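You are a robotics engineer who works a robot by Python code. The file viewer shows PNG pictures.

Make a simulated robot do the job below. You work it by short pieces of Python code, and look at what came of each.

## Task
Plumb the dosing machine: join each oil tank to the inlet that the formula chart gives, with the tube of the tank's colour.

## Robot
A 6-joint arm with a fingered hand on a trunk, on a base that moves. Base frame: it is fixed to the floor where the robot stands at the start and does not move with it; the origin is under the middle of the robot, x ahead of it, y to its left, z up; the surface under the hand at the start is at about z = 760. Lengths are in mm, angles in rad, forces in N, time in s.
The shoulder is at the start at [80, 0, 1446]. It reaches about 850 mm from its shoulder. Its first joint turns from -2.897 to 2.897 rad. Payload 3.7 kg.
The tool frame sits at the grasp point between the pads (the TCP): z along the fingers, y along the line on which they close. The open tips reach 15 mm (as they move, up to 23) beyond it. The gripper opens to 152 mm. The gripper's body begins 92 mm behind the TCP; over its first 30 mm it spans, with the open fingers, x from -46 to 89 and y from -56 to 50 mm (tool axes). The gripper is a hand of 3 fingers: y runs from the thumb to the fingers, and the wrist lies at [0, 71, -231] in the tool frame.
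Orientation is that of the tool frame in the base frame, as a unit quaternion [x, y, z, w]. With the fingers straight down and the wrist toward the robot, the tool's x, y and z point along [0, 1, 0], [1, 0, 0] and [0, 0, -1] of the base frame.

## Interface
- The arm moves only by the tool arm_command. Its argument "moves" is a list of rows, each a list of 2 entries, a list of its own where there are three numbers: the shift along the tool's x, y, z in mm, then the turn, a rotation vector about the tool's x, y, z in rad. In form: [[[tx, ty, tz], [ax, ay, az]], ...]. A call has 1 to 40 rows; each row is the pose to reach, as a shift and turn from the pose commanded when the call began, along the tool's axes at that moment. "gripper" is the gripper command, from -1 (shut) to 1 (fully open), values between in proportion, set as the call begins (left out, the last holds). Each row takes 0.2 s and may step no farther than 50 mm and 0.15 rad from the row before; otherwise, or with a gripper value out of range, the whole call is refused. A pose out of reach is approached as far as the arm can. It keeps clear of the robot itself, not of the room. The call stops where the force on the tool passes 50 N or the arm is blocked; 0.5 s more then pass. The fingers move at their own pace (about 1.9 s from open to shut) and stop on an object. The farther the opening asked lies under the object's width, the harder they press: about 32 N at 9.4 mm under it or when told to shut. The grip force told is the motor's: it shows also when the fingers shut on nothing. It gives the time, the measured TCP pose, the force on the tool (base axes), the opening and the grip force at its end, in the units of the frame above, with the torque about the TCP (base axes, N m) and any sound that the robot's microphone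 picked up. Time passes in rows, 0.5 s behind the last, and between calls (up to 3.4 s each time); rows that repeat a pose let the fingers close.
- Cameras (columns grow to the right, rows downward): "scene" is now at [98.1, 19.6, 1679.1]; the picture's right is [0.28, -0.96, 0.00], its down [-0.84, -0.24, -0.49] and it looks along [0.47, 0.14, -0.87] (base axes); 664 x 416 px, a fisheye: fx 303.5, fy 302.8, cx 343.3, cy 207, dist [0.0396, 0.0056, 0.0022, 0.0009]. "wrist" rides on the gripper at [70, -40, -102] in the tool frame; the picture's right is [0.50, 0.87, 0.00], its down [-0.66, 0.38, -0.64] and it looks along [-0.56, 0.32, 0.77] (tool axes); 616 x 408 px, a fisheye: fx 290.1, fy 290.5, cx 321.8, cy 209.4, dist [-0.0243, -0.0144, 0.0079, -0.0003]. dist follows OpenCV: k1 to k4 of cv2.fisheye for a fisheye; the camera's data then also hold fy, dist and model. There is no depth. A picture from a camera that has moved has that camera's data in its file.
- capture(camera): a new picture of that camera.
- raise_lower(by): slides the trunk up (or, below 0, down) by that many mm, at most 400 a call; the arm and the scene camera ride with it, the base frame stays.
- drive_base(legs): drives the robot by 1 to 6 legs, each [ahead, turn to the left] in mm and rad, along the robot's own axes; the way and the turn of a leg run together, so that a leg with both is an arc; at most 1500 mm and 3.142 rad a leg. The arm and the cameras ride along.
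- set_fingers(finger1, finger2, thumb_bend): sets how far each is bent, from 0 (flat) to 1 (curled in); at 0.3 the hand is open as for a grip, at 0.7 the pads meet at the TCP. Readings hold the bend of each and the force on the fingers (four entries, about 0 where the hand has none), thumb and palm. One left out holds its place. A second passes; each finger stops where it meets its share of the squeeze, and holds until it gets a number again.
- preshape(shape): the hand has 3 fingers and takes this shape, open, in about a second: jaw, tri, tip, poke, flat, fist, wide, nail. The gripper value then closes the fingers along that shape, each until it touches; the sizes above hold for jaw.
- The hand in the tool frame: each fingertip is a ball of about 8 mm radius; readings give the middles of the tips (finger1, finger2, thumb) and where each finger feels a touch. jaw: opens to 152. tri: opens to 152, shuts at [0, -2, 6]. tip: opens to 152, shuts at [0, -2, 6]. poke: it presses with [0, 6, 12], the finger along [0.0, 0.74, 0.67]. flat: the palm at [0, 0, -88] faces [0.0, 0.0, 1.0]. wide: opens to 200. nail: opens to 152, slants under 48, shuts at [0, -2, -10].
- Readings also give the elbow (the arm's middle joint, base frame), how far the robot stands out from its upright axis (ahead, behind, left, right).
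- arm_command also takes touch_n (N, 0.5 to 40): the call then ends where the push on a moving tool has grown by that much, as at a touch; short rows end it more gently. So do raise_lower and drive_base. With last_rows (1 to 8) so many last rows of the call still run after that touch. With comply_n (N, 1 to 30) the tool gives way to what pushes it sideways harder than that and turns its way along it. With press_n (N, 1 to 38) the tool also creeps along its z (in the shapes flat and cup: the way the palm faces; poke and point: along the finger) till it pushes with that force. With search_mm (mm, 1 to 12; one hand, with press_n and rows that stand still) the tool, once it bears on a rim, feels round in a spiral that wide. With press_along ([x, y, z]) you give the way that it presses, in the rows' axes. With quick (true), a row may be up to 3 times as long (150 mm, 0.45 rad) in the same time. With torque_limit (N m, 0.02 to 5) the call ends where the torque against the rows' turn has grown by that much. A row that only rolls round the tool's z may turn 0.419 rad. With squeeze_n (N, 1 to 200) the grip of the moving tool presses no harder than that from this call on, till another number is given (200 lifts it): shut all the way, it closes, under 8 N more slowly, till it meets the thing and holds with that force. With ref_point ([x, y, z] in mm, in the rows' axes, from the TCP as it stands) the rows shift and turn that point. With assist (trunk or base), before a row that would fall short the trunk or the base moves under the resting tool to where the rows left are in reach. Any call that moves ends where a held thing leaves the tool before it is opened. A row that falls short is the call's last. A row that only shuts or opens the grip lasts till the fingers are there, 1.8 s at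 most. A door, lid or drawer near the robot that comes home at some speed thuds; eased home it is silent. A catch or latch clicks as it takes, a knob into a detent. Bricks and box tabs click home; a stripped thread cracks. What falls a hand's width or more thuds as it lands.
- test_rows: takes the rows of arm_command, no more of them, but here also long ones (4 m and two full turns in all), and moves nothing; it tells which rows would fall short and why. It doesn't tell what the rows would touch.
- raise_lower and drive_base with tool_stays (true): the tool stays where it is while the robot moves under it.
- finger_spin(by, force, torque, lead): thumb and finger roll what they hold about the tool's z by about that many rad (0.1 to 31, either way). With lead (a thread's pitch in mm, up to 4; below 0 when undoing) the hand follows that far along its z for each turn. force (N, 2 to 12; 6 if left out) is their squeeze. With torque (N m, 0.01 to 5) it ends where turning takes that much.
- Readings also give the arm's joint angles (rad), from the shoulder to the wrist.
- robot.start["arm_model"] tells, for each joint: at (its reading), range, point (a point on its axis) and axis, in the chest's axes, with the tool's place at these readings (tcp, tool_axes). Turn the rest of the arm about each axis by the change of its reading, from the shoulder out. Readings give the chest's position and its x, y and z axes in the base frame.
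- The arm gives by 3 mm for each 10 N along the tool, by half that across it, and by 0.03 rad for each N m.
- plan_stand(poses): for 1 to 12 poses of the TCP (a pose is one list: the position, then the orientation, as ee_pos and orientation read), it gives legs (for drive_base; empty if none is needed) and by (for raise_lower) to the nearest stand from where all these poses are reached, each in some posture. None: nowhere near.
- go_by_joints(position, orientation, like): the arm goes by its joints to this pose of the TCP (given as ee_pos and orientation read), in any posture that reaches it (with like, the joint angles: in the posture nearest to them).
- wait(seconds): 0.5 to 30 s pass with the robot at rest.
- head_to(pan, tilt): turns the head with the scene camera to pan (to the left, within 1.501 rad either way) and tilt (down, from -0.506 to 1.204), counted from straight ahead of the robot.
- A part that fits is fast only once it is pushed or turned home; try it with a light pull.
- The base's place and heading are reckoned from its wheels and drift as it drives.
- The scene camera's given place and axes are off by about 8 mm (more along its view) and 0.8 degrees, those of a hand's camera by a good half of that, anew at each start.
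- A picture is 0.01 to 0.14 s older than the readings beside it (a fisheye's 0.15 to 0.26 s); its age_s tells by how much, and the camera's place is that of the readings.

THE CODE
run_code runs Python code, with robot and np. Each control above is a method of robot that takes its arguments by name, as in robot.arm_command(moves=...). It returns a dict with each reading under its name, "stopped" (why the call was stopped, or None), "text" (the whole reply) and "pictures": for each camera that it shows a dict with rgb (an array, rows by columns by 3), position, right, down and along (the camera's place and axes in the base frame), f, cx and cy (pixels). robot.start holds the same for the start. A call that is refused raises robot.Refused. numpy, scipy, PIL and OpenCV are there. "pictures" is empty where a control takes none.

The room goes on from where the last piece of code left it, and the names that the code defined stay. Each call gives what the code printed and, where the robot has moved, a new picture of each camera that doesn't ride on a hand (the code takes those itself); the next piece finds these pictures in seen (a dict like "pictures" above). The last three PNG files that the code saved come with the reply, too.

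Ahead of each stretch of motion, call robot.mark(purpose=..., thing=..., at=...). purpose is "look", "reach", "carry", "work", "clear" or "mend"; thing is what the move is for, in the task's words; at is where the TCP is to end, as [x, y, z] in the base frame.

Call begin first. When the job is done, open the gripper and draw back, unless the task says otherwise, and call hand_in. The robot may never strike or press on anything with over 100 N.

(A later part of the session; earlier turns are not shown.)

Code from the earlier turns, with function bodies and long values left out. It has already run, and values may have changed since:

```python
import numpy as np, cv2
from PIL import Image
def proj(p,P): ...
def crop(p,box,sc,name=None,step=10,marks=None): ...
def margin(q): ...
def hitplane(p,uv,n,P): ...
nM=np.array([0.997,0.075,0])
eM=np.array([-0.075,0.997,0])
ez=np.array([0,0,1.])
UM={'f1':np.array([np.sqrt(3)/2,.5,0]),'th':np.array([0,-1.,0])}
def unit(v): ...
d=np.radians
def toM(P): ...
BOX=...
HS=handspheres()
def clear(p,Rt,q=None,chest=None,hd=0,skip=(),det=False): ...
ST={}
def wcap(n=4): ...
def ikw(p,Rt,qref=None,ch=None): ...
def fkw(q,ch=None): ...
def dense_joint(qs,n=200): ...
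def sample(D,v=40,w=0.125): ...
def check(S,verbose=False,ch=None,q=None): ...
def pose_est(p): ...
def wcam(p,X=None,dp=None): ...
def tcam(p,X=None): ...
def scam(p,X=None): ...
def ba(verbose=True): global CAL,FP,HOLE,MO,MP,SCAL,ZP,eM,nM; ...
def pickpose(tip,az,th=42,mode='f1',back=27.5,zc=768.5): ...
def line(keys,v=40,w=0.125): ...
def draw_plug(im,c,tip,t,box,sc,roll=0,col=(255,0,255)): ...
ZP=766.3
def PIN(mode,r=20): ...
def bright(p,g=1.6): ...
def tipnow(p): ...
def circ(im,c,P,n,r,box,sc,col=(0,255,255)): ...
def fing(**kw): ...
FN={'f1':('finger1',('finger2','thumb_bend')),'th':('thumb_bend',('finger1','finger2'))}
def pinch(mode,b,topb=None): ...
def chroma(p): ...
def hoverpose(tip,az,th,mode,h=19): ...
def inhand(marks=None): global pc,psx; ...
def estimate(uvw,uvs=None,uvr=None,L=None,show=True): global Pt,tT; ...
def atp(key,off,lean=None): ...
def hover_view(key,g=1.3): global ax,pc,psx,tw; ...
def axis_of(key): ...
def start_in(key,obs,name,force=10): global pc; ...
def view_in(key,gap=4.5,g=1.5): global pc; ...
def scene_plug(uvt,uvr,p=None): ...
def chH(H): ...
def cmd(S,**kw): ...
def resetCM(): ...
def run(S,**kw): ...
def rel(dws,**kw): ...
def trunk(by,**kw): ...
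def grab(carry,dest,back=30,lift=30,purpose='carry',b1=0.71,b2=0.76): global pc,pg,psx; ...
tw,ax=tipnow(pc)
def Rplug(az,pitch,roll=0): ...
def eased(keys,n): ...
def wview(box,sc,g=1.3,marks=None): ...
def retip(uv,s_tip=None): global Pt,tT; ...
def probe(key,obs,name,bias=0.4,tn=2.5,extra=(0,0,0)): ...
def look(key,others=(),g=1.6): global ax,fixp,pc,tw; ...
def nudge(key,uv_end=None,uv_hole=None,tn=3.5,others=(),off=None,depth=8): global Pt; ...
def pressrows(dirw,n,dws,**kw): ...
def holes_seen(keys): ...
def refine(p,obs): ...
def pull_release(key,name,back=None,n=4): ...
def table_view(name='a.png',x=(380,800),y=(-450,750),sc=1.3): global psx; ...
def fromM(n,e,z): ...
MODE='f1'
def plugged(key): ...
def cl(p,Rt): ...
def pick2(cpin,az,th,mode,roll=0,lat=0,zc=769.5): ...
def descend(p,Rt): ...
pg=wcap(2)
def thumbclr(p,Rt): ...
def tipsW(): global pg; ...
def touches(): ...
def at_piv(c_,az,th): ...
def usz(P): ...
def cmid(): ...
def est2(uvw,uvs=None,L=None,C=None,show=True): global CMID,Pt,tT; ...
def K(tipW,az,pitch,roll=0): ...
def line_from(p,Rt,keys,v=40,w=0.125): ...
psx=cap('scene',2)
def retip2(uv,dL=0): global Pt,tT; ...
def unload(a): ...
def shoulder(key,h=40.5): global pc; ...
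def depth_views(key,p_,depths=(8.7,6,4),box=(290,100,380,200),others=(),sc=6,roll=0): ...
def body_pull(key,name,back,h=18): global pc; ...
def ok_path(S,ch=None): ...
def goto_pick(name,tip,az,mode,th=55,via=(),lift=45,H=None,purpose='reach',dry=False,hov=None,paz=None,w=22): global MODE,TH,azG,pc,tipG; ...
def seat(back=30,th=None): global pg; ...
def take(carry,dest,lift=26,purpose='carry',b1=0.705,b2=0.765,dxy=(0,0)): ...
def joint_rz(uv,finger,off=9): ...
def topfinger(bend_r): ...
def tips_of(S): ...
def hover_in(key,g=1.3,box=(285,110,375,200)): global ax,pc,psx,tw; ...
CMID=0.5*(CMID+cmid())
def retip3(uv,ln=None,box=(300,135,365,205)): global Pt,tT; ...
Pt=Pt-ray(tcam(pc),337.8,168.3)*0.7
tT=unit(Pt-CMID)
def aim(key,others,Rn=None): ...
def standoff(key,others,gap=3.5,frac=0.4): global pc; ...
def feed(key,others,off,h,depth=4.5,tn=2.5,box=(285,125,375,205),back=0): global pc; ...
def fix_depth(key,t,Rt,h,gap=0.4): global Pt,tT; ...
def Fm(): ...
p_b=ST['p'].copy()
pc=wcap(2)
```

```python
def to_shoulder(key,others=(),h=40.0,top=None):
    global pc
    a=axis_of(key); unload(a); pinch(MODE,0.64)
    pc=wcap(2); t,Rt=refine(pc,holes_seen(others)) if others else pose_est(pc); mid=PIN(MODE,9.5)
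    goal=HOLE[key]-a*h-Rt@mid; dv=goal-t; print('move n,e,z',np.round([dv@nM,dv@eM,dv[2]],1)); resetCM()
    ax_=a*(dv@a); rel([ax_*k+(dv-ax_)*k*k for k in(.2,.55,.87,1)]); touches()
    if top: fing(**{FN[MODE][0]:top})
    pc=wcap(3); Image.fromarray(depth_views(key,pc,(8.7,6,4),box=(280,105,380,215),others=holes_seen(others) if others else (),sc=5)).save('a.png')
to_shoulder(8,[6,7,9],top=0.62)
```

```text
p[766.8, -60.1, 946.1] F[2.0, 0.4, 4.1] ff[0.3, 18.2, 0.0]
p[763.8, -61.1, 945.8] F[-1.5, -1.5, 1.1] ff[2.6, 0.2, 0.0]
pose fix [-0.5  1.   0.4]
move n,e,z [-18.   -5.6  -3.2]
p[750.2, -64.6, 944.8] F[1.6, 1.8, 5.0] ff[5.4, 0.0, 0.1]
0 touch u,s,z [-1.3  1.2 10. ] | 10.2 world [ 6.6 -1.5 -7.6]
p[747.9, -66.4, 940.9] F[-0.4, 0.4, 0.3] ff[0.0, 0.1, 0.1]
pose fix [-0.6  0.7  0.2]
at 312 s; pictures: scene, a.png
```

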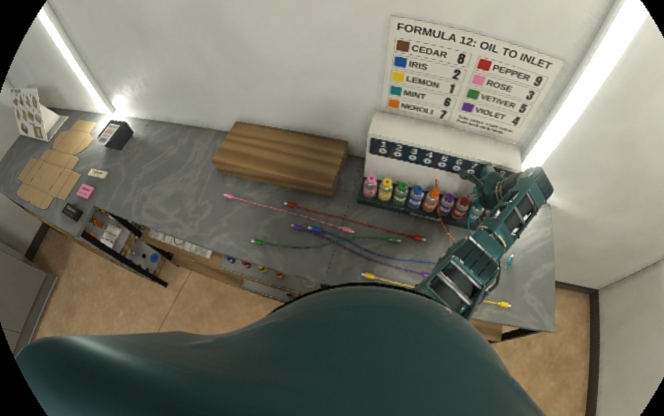

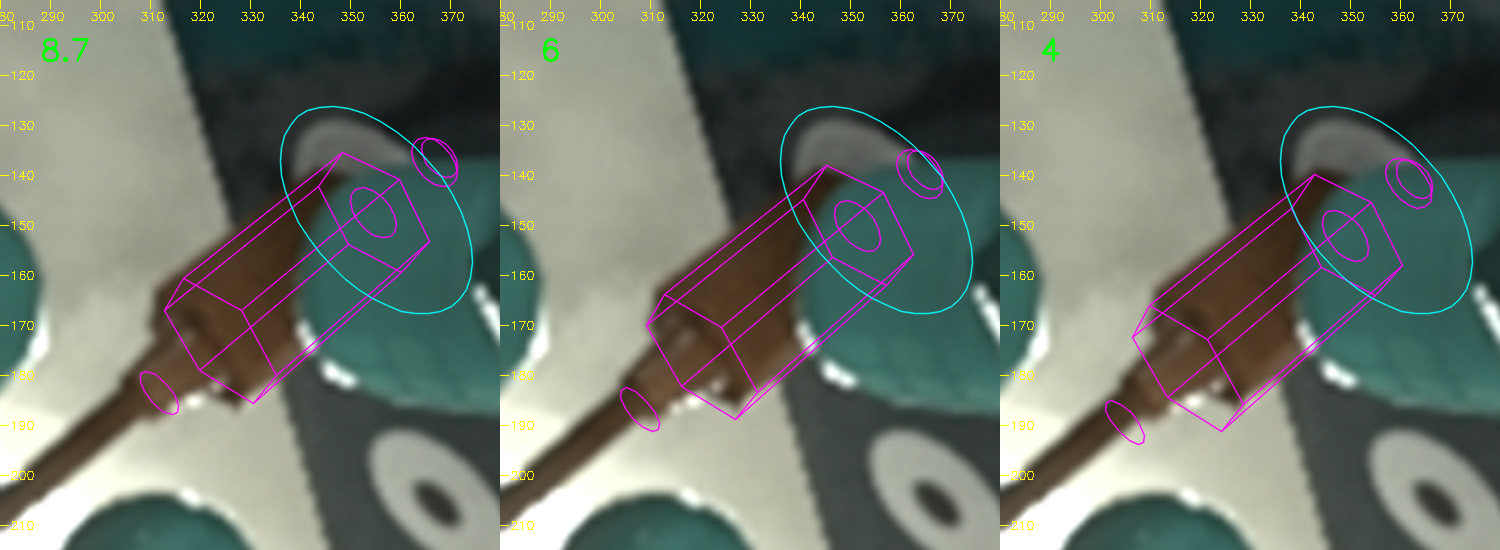

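```python
def shove(key,others=(),n=24,top=None,comp=(0,0,0),b=0.72):
    global pc
    a=axis_of(key); pinch(MODE,b,top); resetCM(); p_b=ST['p'].copy()
    r=pressrows(a,n,[np.array(comp)*min(1,k/6) for k in range(1,12)]); touches(); print('moved n,e,z',(toM(ST['p'])-toM(p_b)).round(1),'F',Fm())
    pc=wcap(3); Image.fromarray(depth_views(key,pc,(8.7,6,4),box=(280,105,380,215),others=holes_seen(others) if others else (),sc=5)).save('a.png'); return r
r=shove(8,[6,7,9],top=0.64)
```

```text
p[747.7, -66.4, 940.9] F[-1.1, 0.5, -1.1] ff[0.1, 0.1, 0.0]
p[755.6, -67.7, 941.3] F[-24.2, -2.1, -0.5] ff[1.5, 14.4, 0.0] HEARD snap
0 touch u,s,z [-2.2 -1.2  9.4] | 9.7 world [ 4.7  0.4 -8.5]
1 touch u,s,z [4.3 0.7 4. ] | 5.9 world [5.9 0.6 0.1]
moved n,e,z [ 7.8 -2.   0.4] F [-24.3  -0.   -0.5]
pose fix [0.4 0.3 0.7]
at 315 s; pictures: scene, a.png
```

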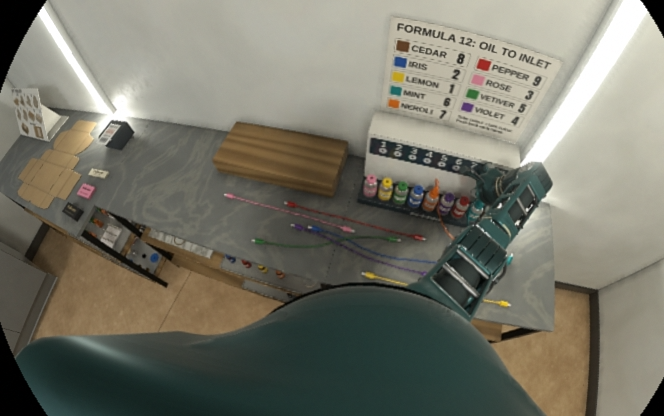

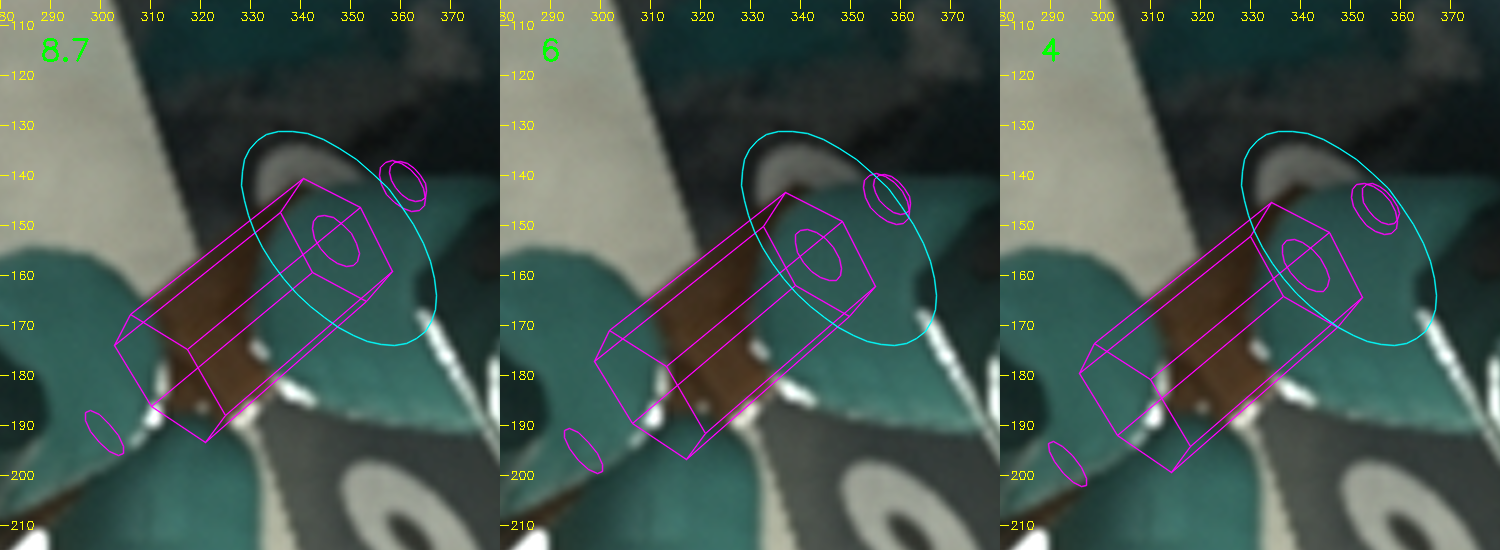

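```python
def release(key,name,back=None):
    global pc
    a=axis_of(key); w=unit(ST['R']@UM[MODE]-a*((ST['R']@UM[MODE])@a))
    back=(w*50-a*45) if back is None else np.array(back,float)
    robot.mark(purpose='clear',thing=name,at=(ST['p']+back).round().tolist())
    unload(a); pinch(MODE,0.62); resetCM(); R_=ST['R'].copy(); p_=ST['p'].copy(); BOX.pop('p_%s'%key,None)
    S=line([(p_-a*9+w*13,R_),(p_+back,R_)],v=25); check(S); run(S); plugged(key)
    pc=wcap(3); c=wcam(pc); u,v=proj(c,HOLE[key]-a*12).round()
    Image.fromarray(depth_views(key,pc,(8.7,5.5),box=(u-45,v-45,u+45,v+45),sc=7)).save('a.png')
release(8,'brown tube'); table_view('b.png')
```

```text
p[750.5, -66.8, 941.9] F[1.1, -0.1, -0.2] ff[0.1, 0.4, 0.1]
p[749.8, -67.4, 940.2] F[0.4, 0.3, 0.3] ff[0.0, 0.1, 0.1]
rows 5 margin 0.03 clear 8.1 dq 0.13 q end [ 0.583  0.601  0.     1.388  0.534 -1.976  0.248]
p[703.1, -54.2, 987.3] F[-0.3, -0.9, 0.0] ff[0.1, 0.0, 0.0]
at 319 s; pictures: scene, a.png, b.png
```

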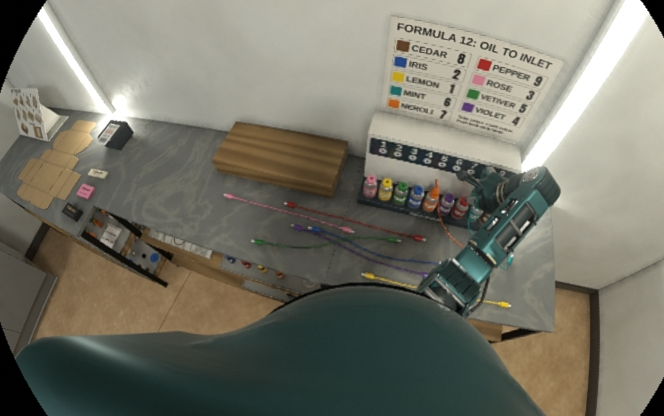

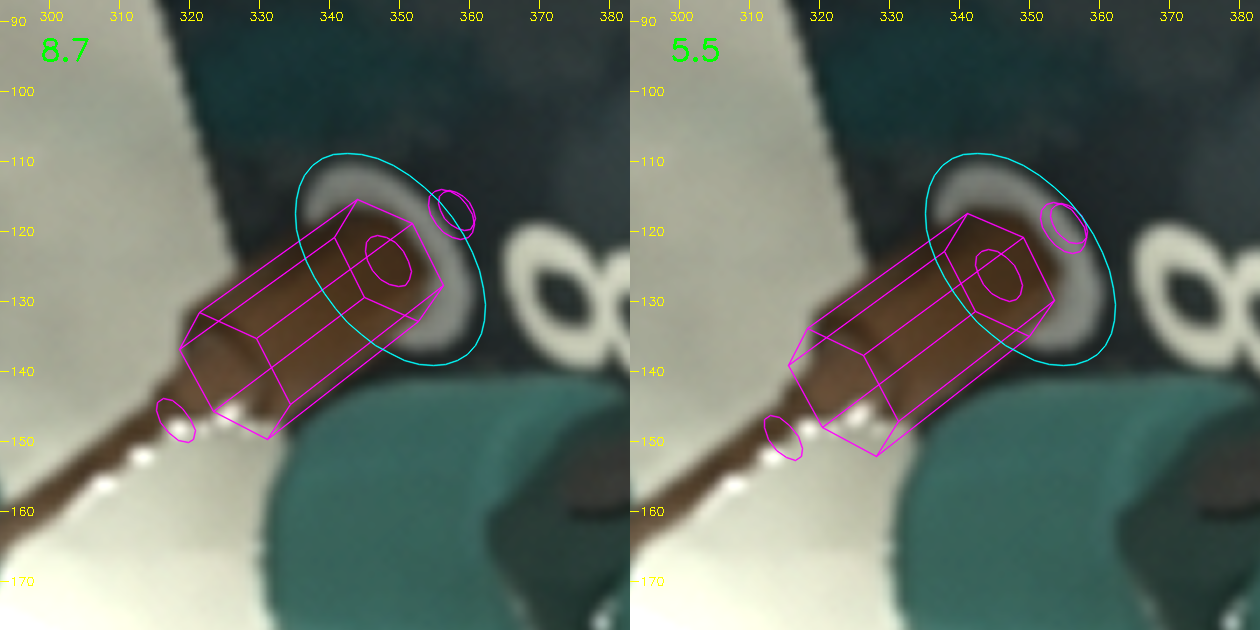

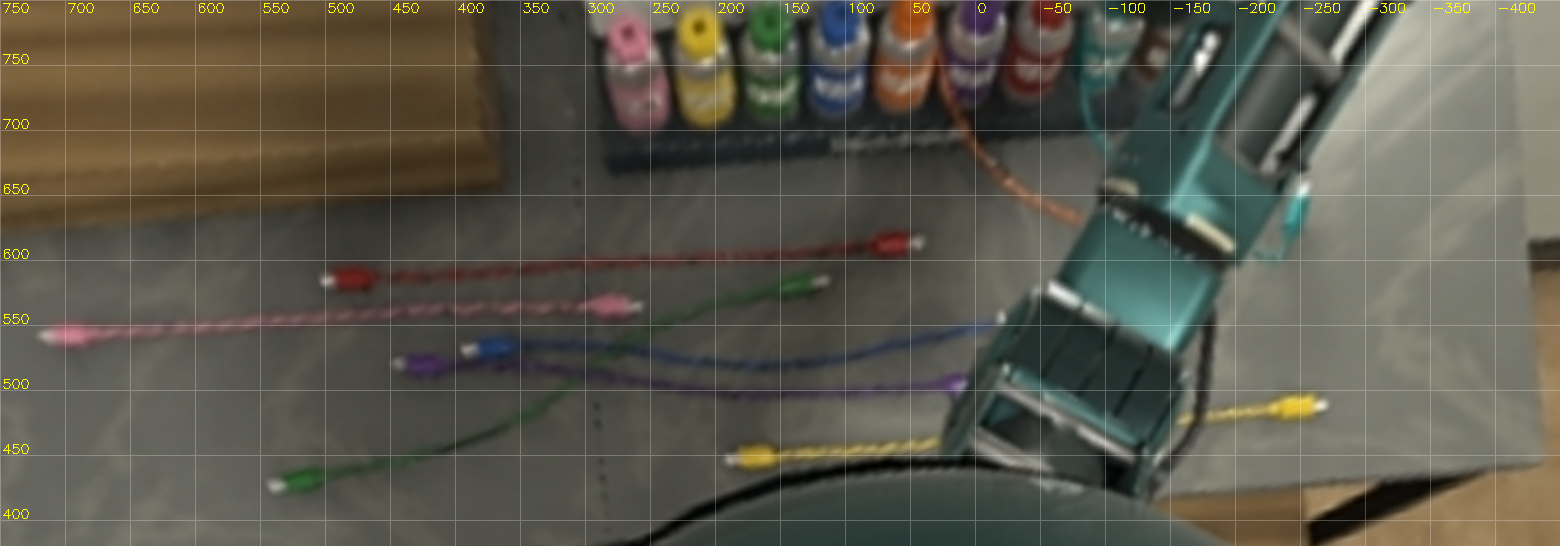

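```python
s=scam(psx); uvs=proj(s,np.array([[585,499,ZP],[586,460,ZP]])); print(uvs)
crop(psx,(int(uvs[0,0])-12,int(uvs[0,1])-12,int(uvs[0,0])+28,int(uvs[0,1])+16),20,'a.png',5)
tipR=np.array([585,498,ZP])
for th in(55,52):
    pp,Rp=pickpose(tipR,93,th,'th',30,770.3)
    for H in(1375,1300,1250,1200,1150):
        q=ikw(pp,Rp,None,chH(H)); print(th,H,None if q is None else (q,round(float(margin(q)),2),round(clear(pp,Rp,q,chH(H),ST['hd']))))
print(cl(pp,Rp))
Pt_f1,tT_f1=Pt.copy(),tT.copy()
MODE='th'; Pt=UM['th']*9+ez*28; tT=unit(UM['th']*np.sin(d(44))+ez*np.cos(d(44)))
for H in(1375,1300,1220):
  for lean in(110,130,150,170,190,210):
    p,Rt=atp('red',(0,0,0),lean); q=ikw(p,Rt,None,chH(H)); print(H,lean,None if q is None else (q,round(float(margin(q)),2),cl(p,Rt)))
```

```text
[[284.975 202.815]
 [295.892 206.156]]
55 1375 None
55 1300 None
55 1250 (array([-0.17 ,  0.561,  0.   ,  0.657,  1.718, -1.428,  1.2  ]), 0.58, 14)
55 1200 (array([-0.17 ,  0.473,  0.   ,  1.019,  1.674, -1.394,  1.474]), 0.61, 14)
55 1150 (array([-0.17 ,  0.452,  0.   ,  1.244,  1.636, -1.377,  1.682]), 0.63, 14)
52 1375 None
52 1300 None
52 1250 (array([-0.181,  0.533,  0.   ,  0.759,  1.659, -1.392,  1.281]), 0.61, 14)
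52 1200 (array([-0.181,  0.468,  0.   ,  1.073,  1.612, -1.376,  1.534]), 0.63, 14)
52 1150 (array([-0.181,  0.456,  0.   ,  1.283,  1.573, -1.372,  1.736]), 0.64, 14)
{'wood': (14.4, 2), 'table': (15.8, 0), 'tanks': (34.4, 43)}
1375 110 (array([ 0.172,  0.748,  0.   ,  0.821, -0.063, -1.539,  1.118]), 0.47, {'p_orange': (-4.1, 25), 'body': (2.7, 39), 'caps': (15.2, 10)})
1375 130 (array([ 0.223,  0.601,  0.   ,  1.104, -0.046, -1.652,  0.711]), 0.36, {'p_orange': (11.4, 39), 'caps': (17.8, 10), 'tanks': (32.5, 10)})
1375 150 (array([ 0.302,  0.526,  0.   ,  1.237, -0.02 , -1.697,  0.286]), 0.31, {'caps': (23.7, 10), 'p_orange': (27.7, 3), 'p_mint': (28.1, 5)})
1375 170 (array([ 0.393,  0.516,  0.   ,  1.255,  0.011, -1.703, -0.15 ]), 0.3, {'p_mint': (17.6, 6), 'caps': (28.2, 10), 'p_8': (31.3, 5)})
1375 190 (array([ 0.477,  0.57 ,  0.   ,  1.159,  0.039, -1.671, -0.58 ]), 0.34, {'p_mint': (5.0, 6), 'p_8': (23.5, 5), 'caps': (29.2, 10)})
1375 210 (array([ 0.538,  0.691,  0.   ,  0.933,  0.059, -1.586, -0.992]), 0.42, {'p_mint': (-5.4, 6), 'p_8': (13.4, 7), 'caps': (26.3, 10)})
1300 110 (array([ 0.172,  0.751,  0.   ,  1.102, -0.065, -1.821,  1.1  ]), 0.19, {'p_orange': (-4.1, 25), 'body': (2.7, 39), 'caps': (15.2, 10)})
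1300 130 (array([ 0.223,  0.634,  0.   ,  1.328, -0.049, -1.909,  0.699]), 0.1, {'p_orange': (11.4, 39), 'caps': (17.8, 10), 'tanks': (32.5, 10)})
1300 150 (array([ 0.302,  0.572,  0.   ,  1.445, -0.021, -1.95 ,  0.28 ]), 0.06, {'caps': (23.7, 10), 'p_orange': (27.7, 3), 'p_mint': (28.1, 5)})
1300 170 (array([ 0.393,  0.563,  0.   ,  1.462,  0.011, -1.956, -0.147]), 0.05, {'p_mint': (17.6, 6), 'caps': (28.2, 10), 'p_8': (31.3, 5)})
1300 190 (array([ 0.477,  0.609,  0.   ,  1.376,  0.041, -1.927, -0.569]), 0.08, {'p_mint': (5.0, 6), 'p_8': (23.5, 5), 'caps': (29.2, 10)})
1300 210 (array([ 0.538,  0.708,  0.   ,  1.186,  0.061, -1.856, -0.976]), 0.15, {'p_mint': (-5.4, 6), 'p_8': (13.4, 7), 'caps': (26.3, 10)})
1220 110 (array([ 0.172,  0.826,  0.   ,  1.261, -0.071, -2.056,  1.083]), -0.05, {'p_orange': (-4.1, 25), 'body': (2.7, 39), 'caps': (15.2, 10)})
1220 130 (array([ 0.223,  0.728,  0.   ,  1.469, -0.054, -2.143,  0.686]), -0.14, {'p_orange': (11.4, 39), 'caps': (17.8, 10), 'tanks': (32.5, 10)})
1220 150 (array([ 0.302,  0.674,  0.   ,  1.581, -0.024, -2.188,  0.274]), -0.18, {'caps': (23.7, 10), 'p_orange': (27.7, 3), 'p_mint': (28.1, 5)})
1220 170 (array([ 0.393,  0.666,  0.   ,  1.596,  0.013, -2.194, -0.143]), -0.19, {'p_mint': (17.6, 6), 'caps': (28.2, 10), 'p_8': (31.3, 5)})
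1220 190 (array([ 0.477,  0.706,  0.   ,  1.515,  0.046, -2.162, -0.558]), -0.15, {'p_mint': (5.0, 6), 'p_8': (23.5, 5), 'caps': (29.2, 10)})
1220 210 (array([ 0.538,  0.79 ,  0.   ,  1.338,  0.067, -2.089, -0.96 ]), -0.08, {'p_mint': (-5.4, 6), 'p_8': (13.4, 7), 'caps': (26.3, 10)})
at 319 s; pictures: a.png
```

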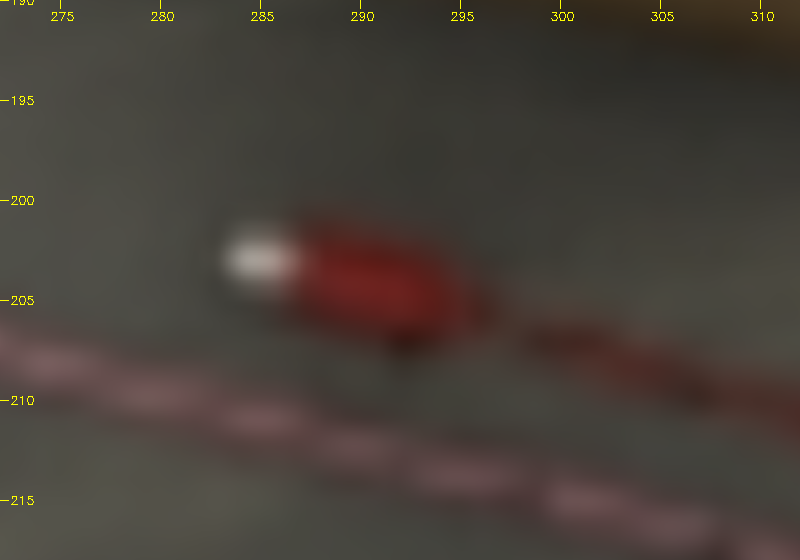

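```python
goto_pick('red tube',tipR,93,'th',55,H=1230,dry=True)
```

```text
trunk drop 144 margin 0.48 hover {'wood': (1.8, 2), 'tanks': (23.6, 43), 'caps': (26.9, 43)} pick {'table': (14.2, 0), 'wood': (14.4, 2), 'tanks': (33.5, 43)}
joint path
rows 17 margin 0.05 clear 16.5 dq 0.08 q end [-0.139  0.533  0.     0.868  1.684 -1.435  1.387]
0 [710. -35. 983.] [ 0.558  0.598  0.     1.374  0.57  -1.96   0.287] 0.05 52
1 [720.   0. 976.] [ 0.512  0.594  0.     1.341  0.644 -1.925  0.359] 0.08 47
2 [726.  36. 970.] [ 0.466  0.589  0.     1.308  0.717 -1.891  0.432] 0.12 27
3 [730.  72. 964.] [ 0.42   0.585  0.     1.274  0.791 -1.856  0.505] 0.15 20
4 [732. 108. 959.] [ 0.374  0.581  0.     1.241  0.865 -1.821  0.578] 0.19 17
5 [730. 144. 954.] [ 0.327  0.576  0.     1.207  0.939 -1.786  0.651] 0.22 25
6 [726. 181. 950.] [ 0.28   0.572  0.     1.173  1.014 -1.75   0.725] 0.26 23
7 [719. 216. 946.] [ 0.233  0.568  0.     1.138  1.09  -1.715  0.8  ] 0.29 21
8 [710. 252. 943.] [ 0.185  0.563  0.     1.104  1.166 -1.679  0.875] 0.33 24
9 [699. 286. 941.] [ 0.138  0.559  0.     1.07   1.241 -1.644  0.949] 0.36 28
10 [686. 317. 939.] [ 0.093  0.554  0.     1.037  1.314 -1.609  1.021] 0.4 35
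11 [672. 347. 939.] [ 0.049  0.55   0.     1.004  1.384 -1.576  1.091] 0.43 47
12 [657. 375. 939.] [ 0.005  0.546  0.     0.973  1.453 -1.543  1.159] 0.46 67
13 [641. 401. 940.] [-0.037  0.542  0.     0.942  1.521 -1.512  1.226] 0.5 85
14 [625. 424. 941.] [-0.078  0.538  0.     0.912  1.587 -1.48   1.291] 0.53 97
15 [608. 447. 944.] [-0.119  0.535  0.     0.883  1.652 -1.45   1.355] 0.56 100
16 [600. 457. 945.] [-0.139  0.533  0.     0.868  1.684 -1.435  1.387] 0.57 102
rows 17 margin 0.05 clear 16.5 dq 0.08 q end [-0.139  0.533  0.     0.868  1.684 -1.435  1.387]
at 319 s; pictures: none, as the robot has not moved
```

```python
HS_old=HS.copy()
for f,rad in enumerate([np.array([.866,.5]),np.array([-.866,.5]),np.array([0,-1.])]):
    for k,(r_,z_,rr) in enumerate([(31,-13,9),(41,-27.5,9),(50,-42,10),(47,-60,10),(44.5,-78,10)]): HS[f*5+k]=[*(rad*r_),z_,rr]
ph,Rh=hoverpose(tipR,93,55,'th'); qe=ikw(ph+[-44,0,150],Rh); qm=0.5*(ST['q']+qe); pm,Rm_=fkw(qm); qv=ikw(np.array([655,215,975.]),Rm_,qm)
goto_pick('red tube',tipR,93,'th',55,H=1230,via=[qv],hov=[-33,-6,24])
Image.fromarray(bright(pc,1.4)['rgb']).save('b.png')
```

```text
trunk drop 144 margin 0.48 hover {'table': (31.5, 0), 'wood': (42.6, 2), 'tanks': (69.5, 43)} pick {'table': (7.5, 0), 'wood': (9.2, 2), 'tanks': (33.5, 43)}
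joint path
rows 17 margin 0.03 clear 38.6 dq 0.13 q end [-0.175  0.352  0.     1.194  1.664 -1.384  1.528]
p[554.4, 463.6, 951.8] F[-0.4, 0.2, -0.1] ff[0.0, 0.0, 0.0]
p[556.0, 463.1, 808.9] F[-0.4, -0.2, 0.4] ff[0.1, 0.0, 0.0]
plug [583.5 498.9 766.5] az 93.7 moved [-1.5  0.9]
at 325 s; pictures: scene, a.png, b.png
```

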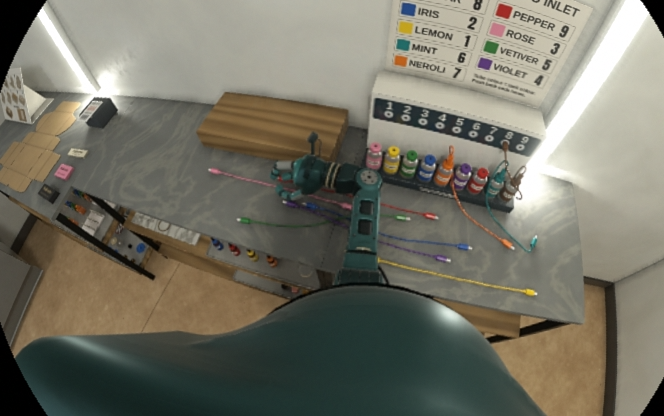

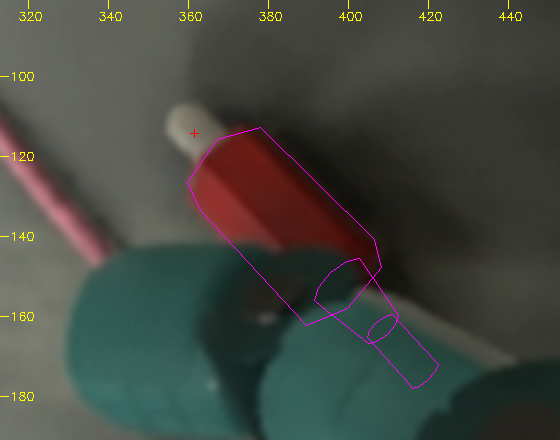

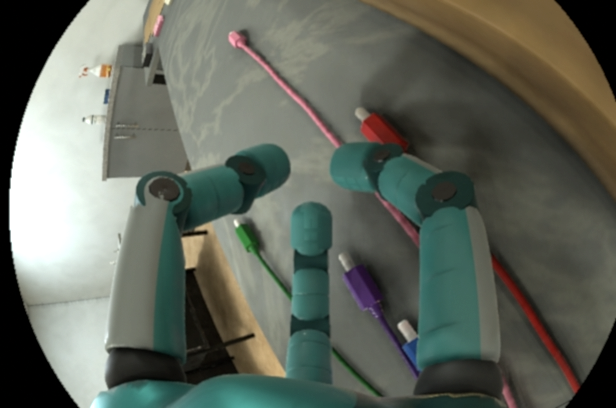

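```python
W=seat(back=30)
def clamp(b=0.79):
    pinch(MODE,b,0.62); touches(); W=tipsW(); print(ST['tips'].tolist(),ST['r']['bend'])
    Image.fromarray(crop(bright(pg,1.4),(240,110,380,240),5)).save('a.png')
clamp()
```

```text
p[585.8, 471.1, 782.2] F[0.6, 0.6, 1.0] ff[0.0, 0.0, 0.0]
down err [0.5 0.7 0.3]
no touch
tipsW [[602.4, 470.3, 769.9], [569.1, 468.7, 771.5]] dist 33.4
in plug frame [[29.8, -17.1, 3.4], [29.2, 16.3, 5.1]]
p[585.4, 471.0, 782.4] F[0.6, -0.1, -0.2] ff[13.3, 13.3, 0.0]
0 touch u,s,z [-2.8 -5.4  4.7] | 7.7 world [-5.5  1.9 -5. ]
1 touch u,s,z [-3.5  5.4  4.2] | 7.7 world [ 5.3  1.8 -5.3]
tipsW [[596.4, 471.6, 775.1], [574.6, 471.0, 774.6]] dist 21.7
[[11.4, 5.8, 4.7], [-10.3, 5.7, 5.6], [-0.1, -23.2, 5.8]] [0.68, 0.69, 0.62]
at 329 s; pictures: scene, a.png
```

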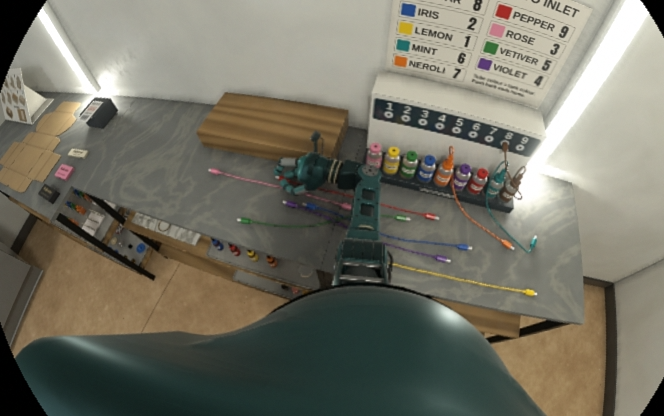

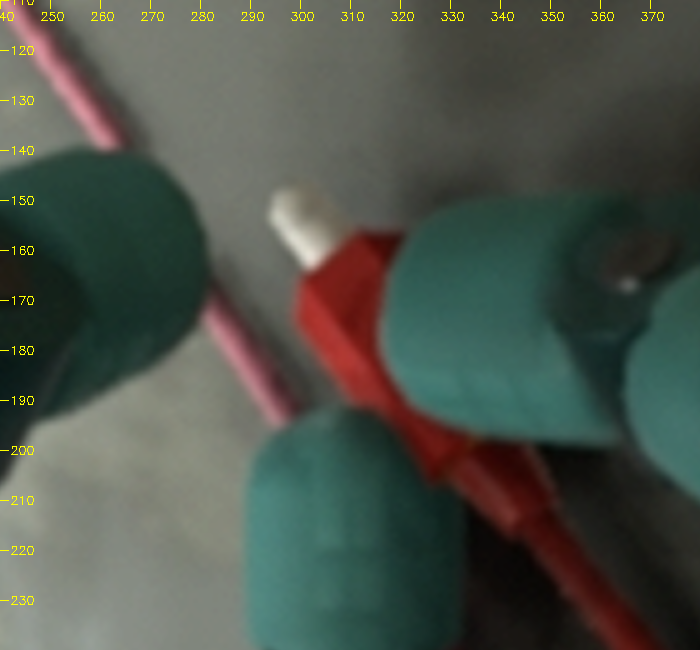

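```python
def lift(name,dest,dv=(0,0,30),purpose='carry'):
    robot.mark(purpose=purpose,thing=name,at=np.round(dest).tolist())
    resetCM(); r=rel([np.array([dv[0]*k*k,dv[1]*k*k,dv[2]*k]) for k in(.15,.42,.78,1)]); touches(); print(ST['tips'].tolist()); inhand()
lift('red tube to the red tank',HOLE['red']+[0,0,25],(-4,-8,30))
```

```text
p[580.5, 463.3, 813.4] F[-0.2, -0.1, 0.1] ff[13.2, 13.2, 0.1]
0 touch u,s,z [-3.  -5.   5.3] | 7.9 world [-5.2  2.3 -5.5]
1 touch u,s,z [-3.   4.8  4.4] | 7.2 world [ 4.7  2.2 -5. ]
[[11.4, 5.8, 4.7], [-10.3, 5.7, 5.6], [-0.1, -23.2, 5.8]]
at 331 s; pictures: scene, a.png
```

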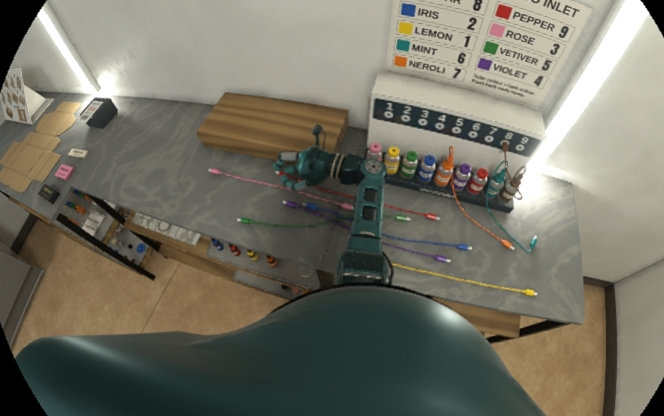

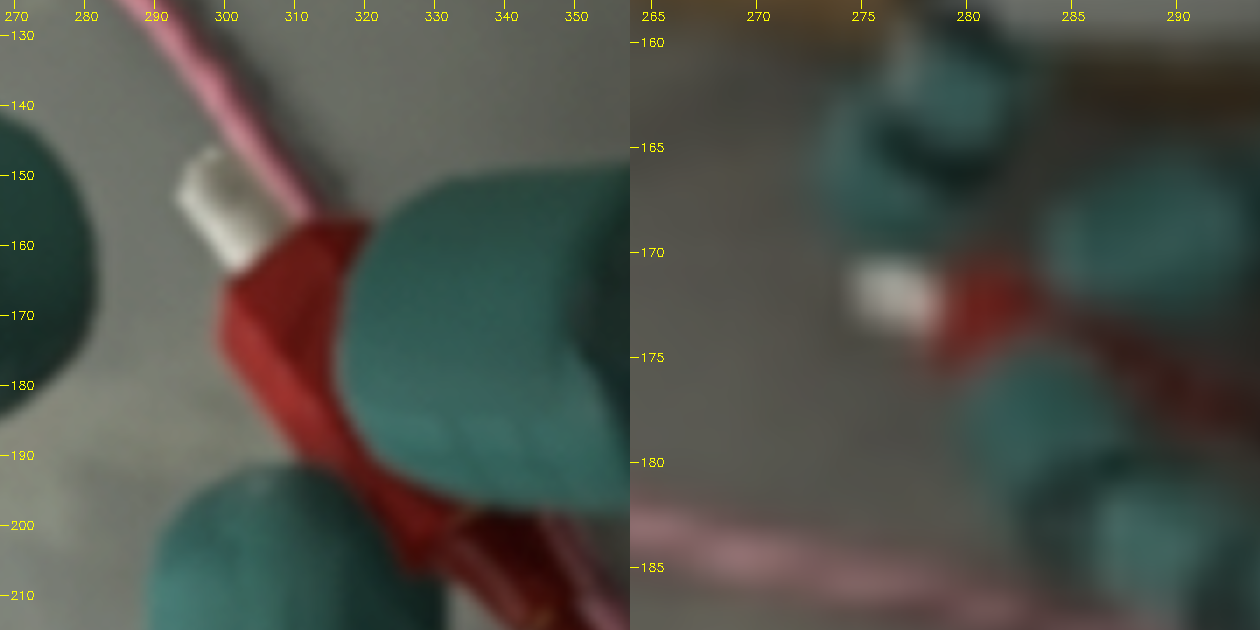

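```python
est2((299.5,153.5),(275.9,171.9),show=False)
box=np.array((275,130,375,230)); Image.fromarray(draw_plug(crop(bright(pc,1.5),box,8),tcam(pc),Pt,tT,box,8)).save('a.png')
Q=hitplane(tcam(pc),(346.5,213.5),np.cross(ez,UM['th']),CMID); print(usz(Q),np.linalg.norm(Pt-Q),np.degrees(np.arctan2((Pt-Q)@UM['th'],(Pt-Q)[2])))
```

```text
L plane 153.2 L tri 152.4 res [-0.2 -0.2  0.   0. ] | tip [ 7.3  0.7 29.6] C [-8.8  0.5 10. ] alpha 39.4 side 0.6 ahead 25.3
[-19.6   0.5  -2.2] 41.65244087818239 40.201295371520914
at 331 s; pictures: a.png
```

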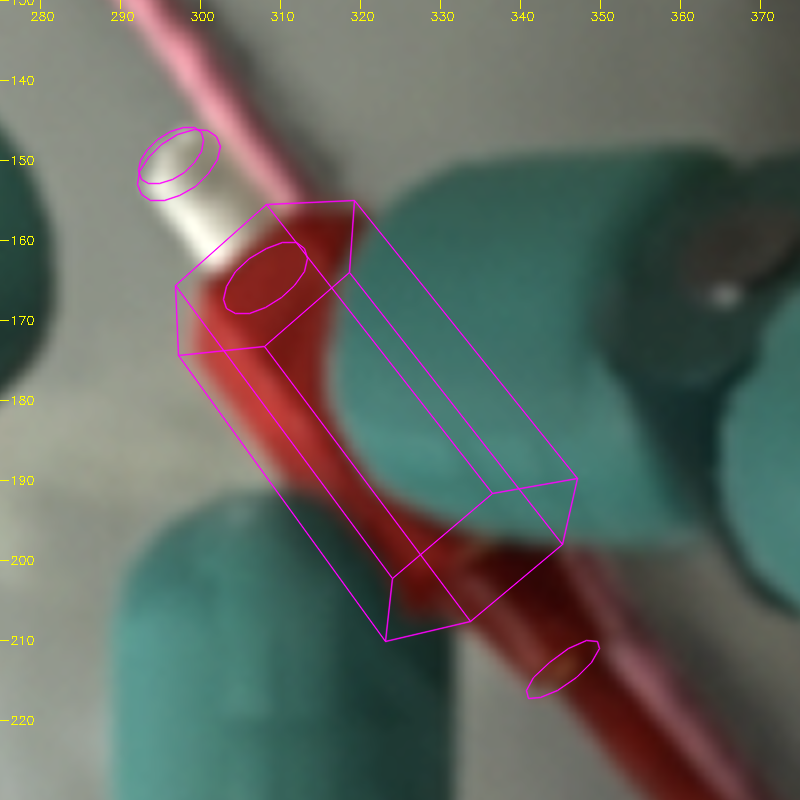

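```python
retip3((300.1,154.2)); LEAN=150
for H in(1400,1375,1350):
    p,Rt=atp('red',(0,0,12)); q=ikw(p,Rt,None,chH(H)); print(H,q,round(margin(q),2),cl(*atp('red',(0,0,-8))))
k1=[K((600,400,835),100,12),K((632,250,850),115,35)]
S1=line(k1,v=38); check(S1,False)
q1=ST['q']
for p,Rt in S1: q1=ikw(p,Rt,q1)
k2=[K((650,110,965),135,68),atp('red',(-45,18,48)),atp('red',(-12,4,21)),atp('red',(0,0,12))]
S2=line_from(S1[-1][0]+[0,0,150],S1[-1][1],k2,v=32); check(S2,True,ch=chH(1380),q=q1)
```

```text
L 153.1 plane 152.3 tip [ 6.8  0.3 29.9] alpha 38.0 side -0.3 ahead 25.2 was 25.3
1400 [ 0.318  0.608  0.     1.085  0.014 -1.725  0.271] 0.28 {'p_mint': (16.7, 5), 'caps': (18.0, 10), 'tanks': (24.6, 10)}
1375 [ 0.318  0.611  0.     1.174  0.014 -1.817  0.273] 0.19 {'p_mint': (16.7, 5), 'caps': (18.0, 10), 'tanks': (24.6, 10)}
1350 [ 0.318  0.622  0.     1.249  0.014 -1.903  0.274] 0.1 {'p_mint': (16.7, 5), 'caps': (18.0, 10), 'tanks': (24.6, 10)}
rows 9 margin -0.14 clear 11.7 dq 0.11 q end [ 0.107  0.807  0.     1.109  1.096 -2.145  1.626]
0 [ 638.  228. 1025.] [ 0.103  0.809  0.     1.131  1.054 -2.177  1.604] -0.17 87
1 [ 639.  211. 1022.] [ 0.097  0.804  0.     1.172  0.958 -2.235  1.538] -0.23 88
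2 [ 641.  192. 1018.] [ 0.094  0.79   0.     1.219  0.853 -2.287  1.452] -0.28 88
3 [ 642.  172. 1013.] [ 0.095  0.768  0.     1.271  0.738 -2.329  1.345] -0.32 87
4 [ 644.  149. 1007.] [ 0.101  0.739  0.     1.326  0.612 -2.359  1.216] -0.35 87
5 [ 647.  125. 1000.] [ 0.113  0.702  0.     1.383  0.478 -2.371  1.067] -0.36 86
6 [650.  99. 992.] [ 0.135  0.658  0.     1.441  0.344 -2.362  0.902] -0.35 78
7 [652.  71. 984.] [ 0.167  0.607  0.     1.502  0.227 -2.329  0.733] -0.32 63
8 [655.  44. 976.] [ 0.206  0.555  0.     1.552  0.131 -2.271  0.57 ] -0.26 54
9 [658.  18. 967.] [ 0.251  0.508  0.     1.58   0.061 -2.188  0.424] -0.18 49
10 [663.  -7. 954.] [ 0.299  0.475  0.     1.567  0.021 -2.084  0.305] -0.08 49
11 [679. -20. 936.] [ 0.319  0.506  0.     1.438  0.015 -1.976  0.274] 0.03 43
12 [702. -26. 920.] [ 0.318  0.572  0.     1.258  0.014 -1.862  0.273] 0.14 26
13 [713. -29. 912.] [ 0.318  0.61   0.     1.157  0.014 -1.799  0.273] 0.21 17
rows 14 margin -0.36 clear 16.7 dq 0.18 q end [ 0.318  0.61   0.     1.157  0.014 -1.799  0.273]
at 331 s; pictures: a.png
```

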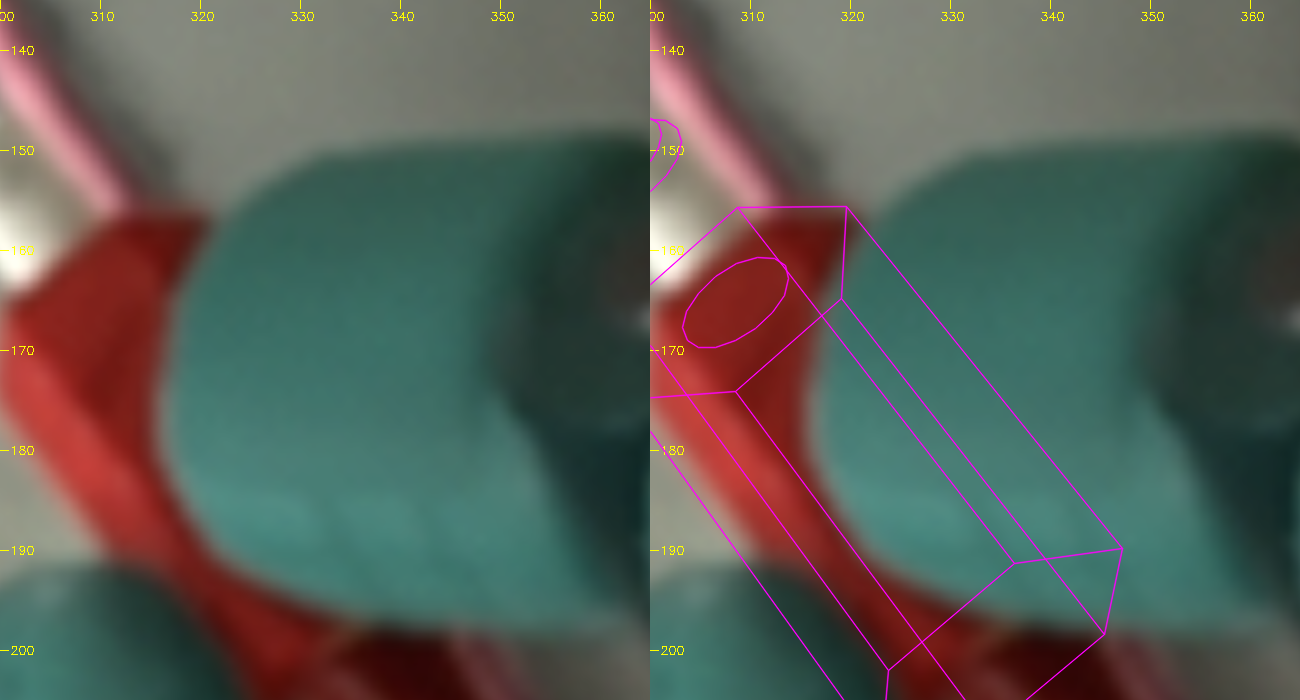

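```python
def qtip(tipW,Rt,qref,H): return ikw(np.array(tipW,float)-Rt@Pt,Rt,qref,chH(H))
def jpath(qs,H,v=38,w=0.13):
    ch0=ST['ch'].copy(); ST['ch']=chH(H)
    try: S=sample(dense_joint(qs),v,w)
    finally: ST['ch']=ch0
    return S
def show(S,H,q):
    ok=check(S,False,ch=chH(H),q=q)
    for p,Rt in S:
        a=Rt@tT; print((p+Rt@Pt).round(),'az',round(np.degrees(np.arctan2(a[1],a[0]))),'pitch',round(np.degrees(np.arcsin(-a[2]))),end=' | ')
    print(); return ok
qs=ST['q']; qE=ikw(*atp('red',(0,0,12)),None,chH(1380)); H0=ST['ch'][2]
qm=qs+0.3*(qE-qs); qA=qtip((615,310,825),fkw(qm)[1],qm,H0); print(qA,margin(qA))
qm2=qs+0.72*(qE-qs); qB=qtip((655,110,945),fkw(qm2)[1],qm2,1380); print(qB,margin(qB))
qC=ikw(*atp('red',(-42,16,42)),qE,chH(1380)); qD=ikw(*atp('red',(-12,4,21)),qE,chH(1380))
S1=jpath([qs,qA],H0); show(S1,H0,qs)
S2=jpath([qA,qB,qC,qD,qE],1380,v=32); show(S2,1380,qA)
```

```text
[ 0.114  0.372  0.     1.653  1.242 -1.812  1.492] 0.19516270081004428
[ 0.261  0.396  0.     1.759  0.565 -2.13   0.787] -0.12334498733738464
rows 7 margin 0.2 clear 10.4 dq 0.1 q end [ 0.114  0.372  0.     1.653  1.242 -1.812  1.493]
[582. 480. 804.] az 95 pitch -1 | [589. 454. 810.] az 96 pitch 2 | [596. 426. 814.] az 96 pitch 7 | [603. 395. 817.] az 96 pitch 11 | [609. 362. 820.] az 95 pitch 17 | [613. 328. 823.] az 93 pitch 22 | [615. 310. 825.] az 91 pitch 25 | 
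rows 14 margin -0.12 clear 16.7 dq 0.19 q end [ 0.318  0.61   0.     1.157  0.014 -1.799  0.273]
[617. 298. 971.] az 91 pitch 27 | [622. 273. 966.] az 91 pitch 33 | [627. 246. 961.] az 91 pitch 38 | [632. 216. 955.] az 90 pitch 44 | [638. 185. 950.] az 88 pitch 50 | [644. 153. 946.] az 86 pitch 56 | [652. 121. 945.] az 83 pitch 62 | [661.  89. 944.] az 78 pitch 68 | [667.  57. 940.] az 73 pitch 74 | [671.  26. 934.] az 68 pitch 80 | [675.  -5. 925.] az 59 pitch 87 | [688. -25. 909.] az 168 pitch 90 | [713. -32. 893.] az -15 pitch 90 | [725. -35. 884.] az -14 pitch 90 |
at 331 s; pictures: none, as the robot has not moved
```

```python
H1=1400; qE=ikw(*atp('red',(0,0,12)),None,chH(H1))
qm=qs+0.3*(qE-qs); qA=qtip((615,275,815),fkw(qm)[1],qm,H0); print(qA,margin(qA))
qm2=qs+0.68*(qE-qs); qB=qtip((645,105,920),fkw(qm2)[1],qm2,H1); print(qB,margin(qB))
qC=ikw(*atp('red',(-42,16,36)),qE,chH(H1)); qD=ikw(*atp('red',(-12,4,20)),qE,chH(H1))
S1=jpath([qs,qA],H0); ok1=show(S1,H0,qs)
S2=jpath([qA,qB,qC,qD,qE],H1,v=32); ok2=show(S2,H1,qA)
```

```text
[ 0.197  0.368  0.     1.623  1.256 -1.86   1.453] 0.14695160167355503
[ 0.309  0.334  0.     1.667  0.6   -2.013  0.743] -0.005785505071566721
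rows 8 margin 0.15 clear 8.2 dq 0.09 q end [ 0.197  0.368  0.     1.623  1.256 -1.86   1.453]
[583. 478. 803.] az 95 pitch -2 | [591. 449. 807.] az 95 pitch 2 | [599. 418. 810.] az 95 pitch 5 | [605. 387. 812.] az 95 pitch 9 | [610. 356. 813.] az 94 pitch 14 | [613. 324. 813.] az 93 pitch 18 | [615. 291. 814.] az 91 pitch 22 | [615. 275. 815.] az 91 pitch 25 | 
rows 14 margin -0.01 clear 16.7 dq 0.19 q end [ 0.318  0.608  0.     1.085  0.014 -1.725  0.271]
[618. 263. 976.] az 90 pitch 27 | [623. 237. 963.] az 89 pitch 33 | [628. 209. 951.] az 88 pitch 38 | [633. 181. 940.] az 86 pitch 44 | [637. 153. 931.] az 85 pitch 49 | [641. 126. 924.] az 83 pitch 55 | [646. 101. 919.] az 82 pitch 61 | [651.  76. 915.] az 79 pitch 67 | [657.  50. 912.] az 77 pitch 74 | [662.  23. 911.] az 74 pitch 80 | [669.  -4. 910.] az 70 pitch 86 | [688. -24. 905.] az 169 pitch 90 | [713. -32. 892.] az -14 pitch 90 | [725. -35. 884.] az -14 pitch 90 |
at 331 s; pictures: none, as the robot has not moved
```

```python
H1=1415; qE=ikw(*atp('red',(0,0,12)),None,chH(H1))
qB=qtip((645,105,918),fkw(qm2)[1],qm2,H1)
qC=ikw(*atp('red',(-42,16,36)),qE,chH(H1)); qD=ikw(*atp('red',(-12,4,20)),qE,chH(H1))
S2=jpath([qA,qB,qC,qD,qE],H1,v=32)
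def hover_in(key,g=1.3):
    global pc,psx,tw,ax
    pc=wcap(); tw,ax=tipnow(pc); H=HOLE[key]; c=wcam(pc); print('tip-hole n,e,z',np.round([(tw-H)@nM,(tw-H)@eM,(tw-H)[2]],1),'axis n,e,z',np.round([ax@nM,ax@eM,ax[2]],2))
    box=np.array((285,110,375,200) if MODE=='f1' else (250,105,340,195)); im=crop(bright(pc,g),box,8); a=im.copy(); circ(a,c,H,axis_of(key),4.1,box,8); draw_plug(a,tcam(pc),Pt,tT,box,8)
    Image.fromarray(np.hstack([im,a])).save('a.png'); Image.fromarray(cv2.resize(bright(pc,g)['rgb'],None,fx=1.6,fy=1.6,interpolation=cv2.INTER_CUBIC)).save('b.png')
if check(S2,ch=chH(H1),q=qA):
    run(S1); trunk(H1-ST['ch'][2]); S2=jpath([ST['q'],qB,qC,qD,qE],ST['ch'][2],v=32)
    if check(S2): run(S2); fing(thumb_bend=0.585); touches(); hover_in('red')
```

```text
rows 14 margin 0.04 clear 16.7 dq 0.2 q end [ 0.318  0.61   0.     1.024  0.014 -1.666  0.271]
p[607.7, 253.6, 835.7] F[-0.6, 0.1, 0.0] ff[13.2, 13.3, 0.1]
p[608.5, 255.5, 1018.7] F[0.8, 0.3, -0.9] ff[13.3, 13.3, 0.0]
rows 14 margin 0.04 clear 16.8 dq 0.2 q end [ 0.318  0.61   0.     1.024  0.014 -1.666  0.271]
p[713.0, -28.6, 914.0] F[-0.1, 0.2, 0.8] ff[13.8, 13.6, 0.1]
p[713.0, -28.7, 913.6] F[0.6, 0.0, 0.3] ff[13.9, 13.6, 0.0]
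0 touch u,s,z [-4.3 -5.3  6. ] | 9.1 world [ 3.5 -8.1 -2.1]
1 touch u,s,z [-3.7  5.1  6.3] | 8.9 world [ 8.4  1.  -2.7]
tip-hole n,e,z [ 0.4 -1.  13.5] axis n,e,z [-0. -0. -1.]
at 340 s; pictures: scene, a.png, b.png
```

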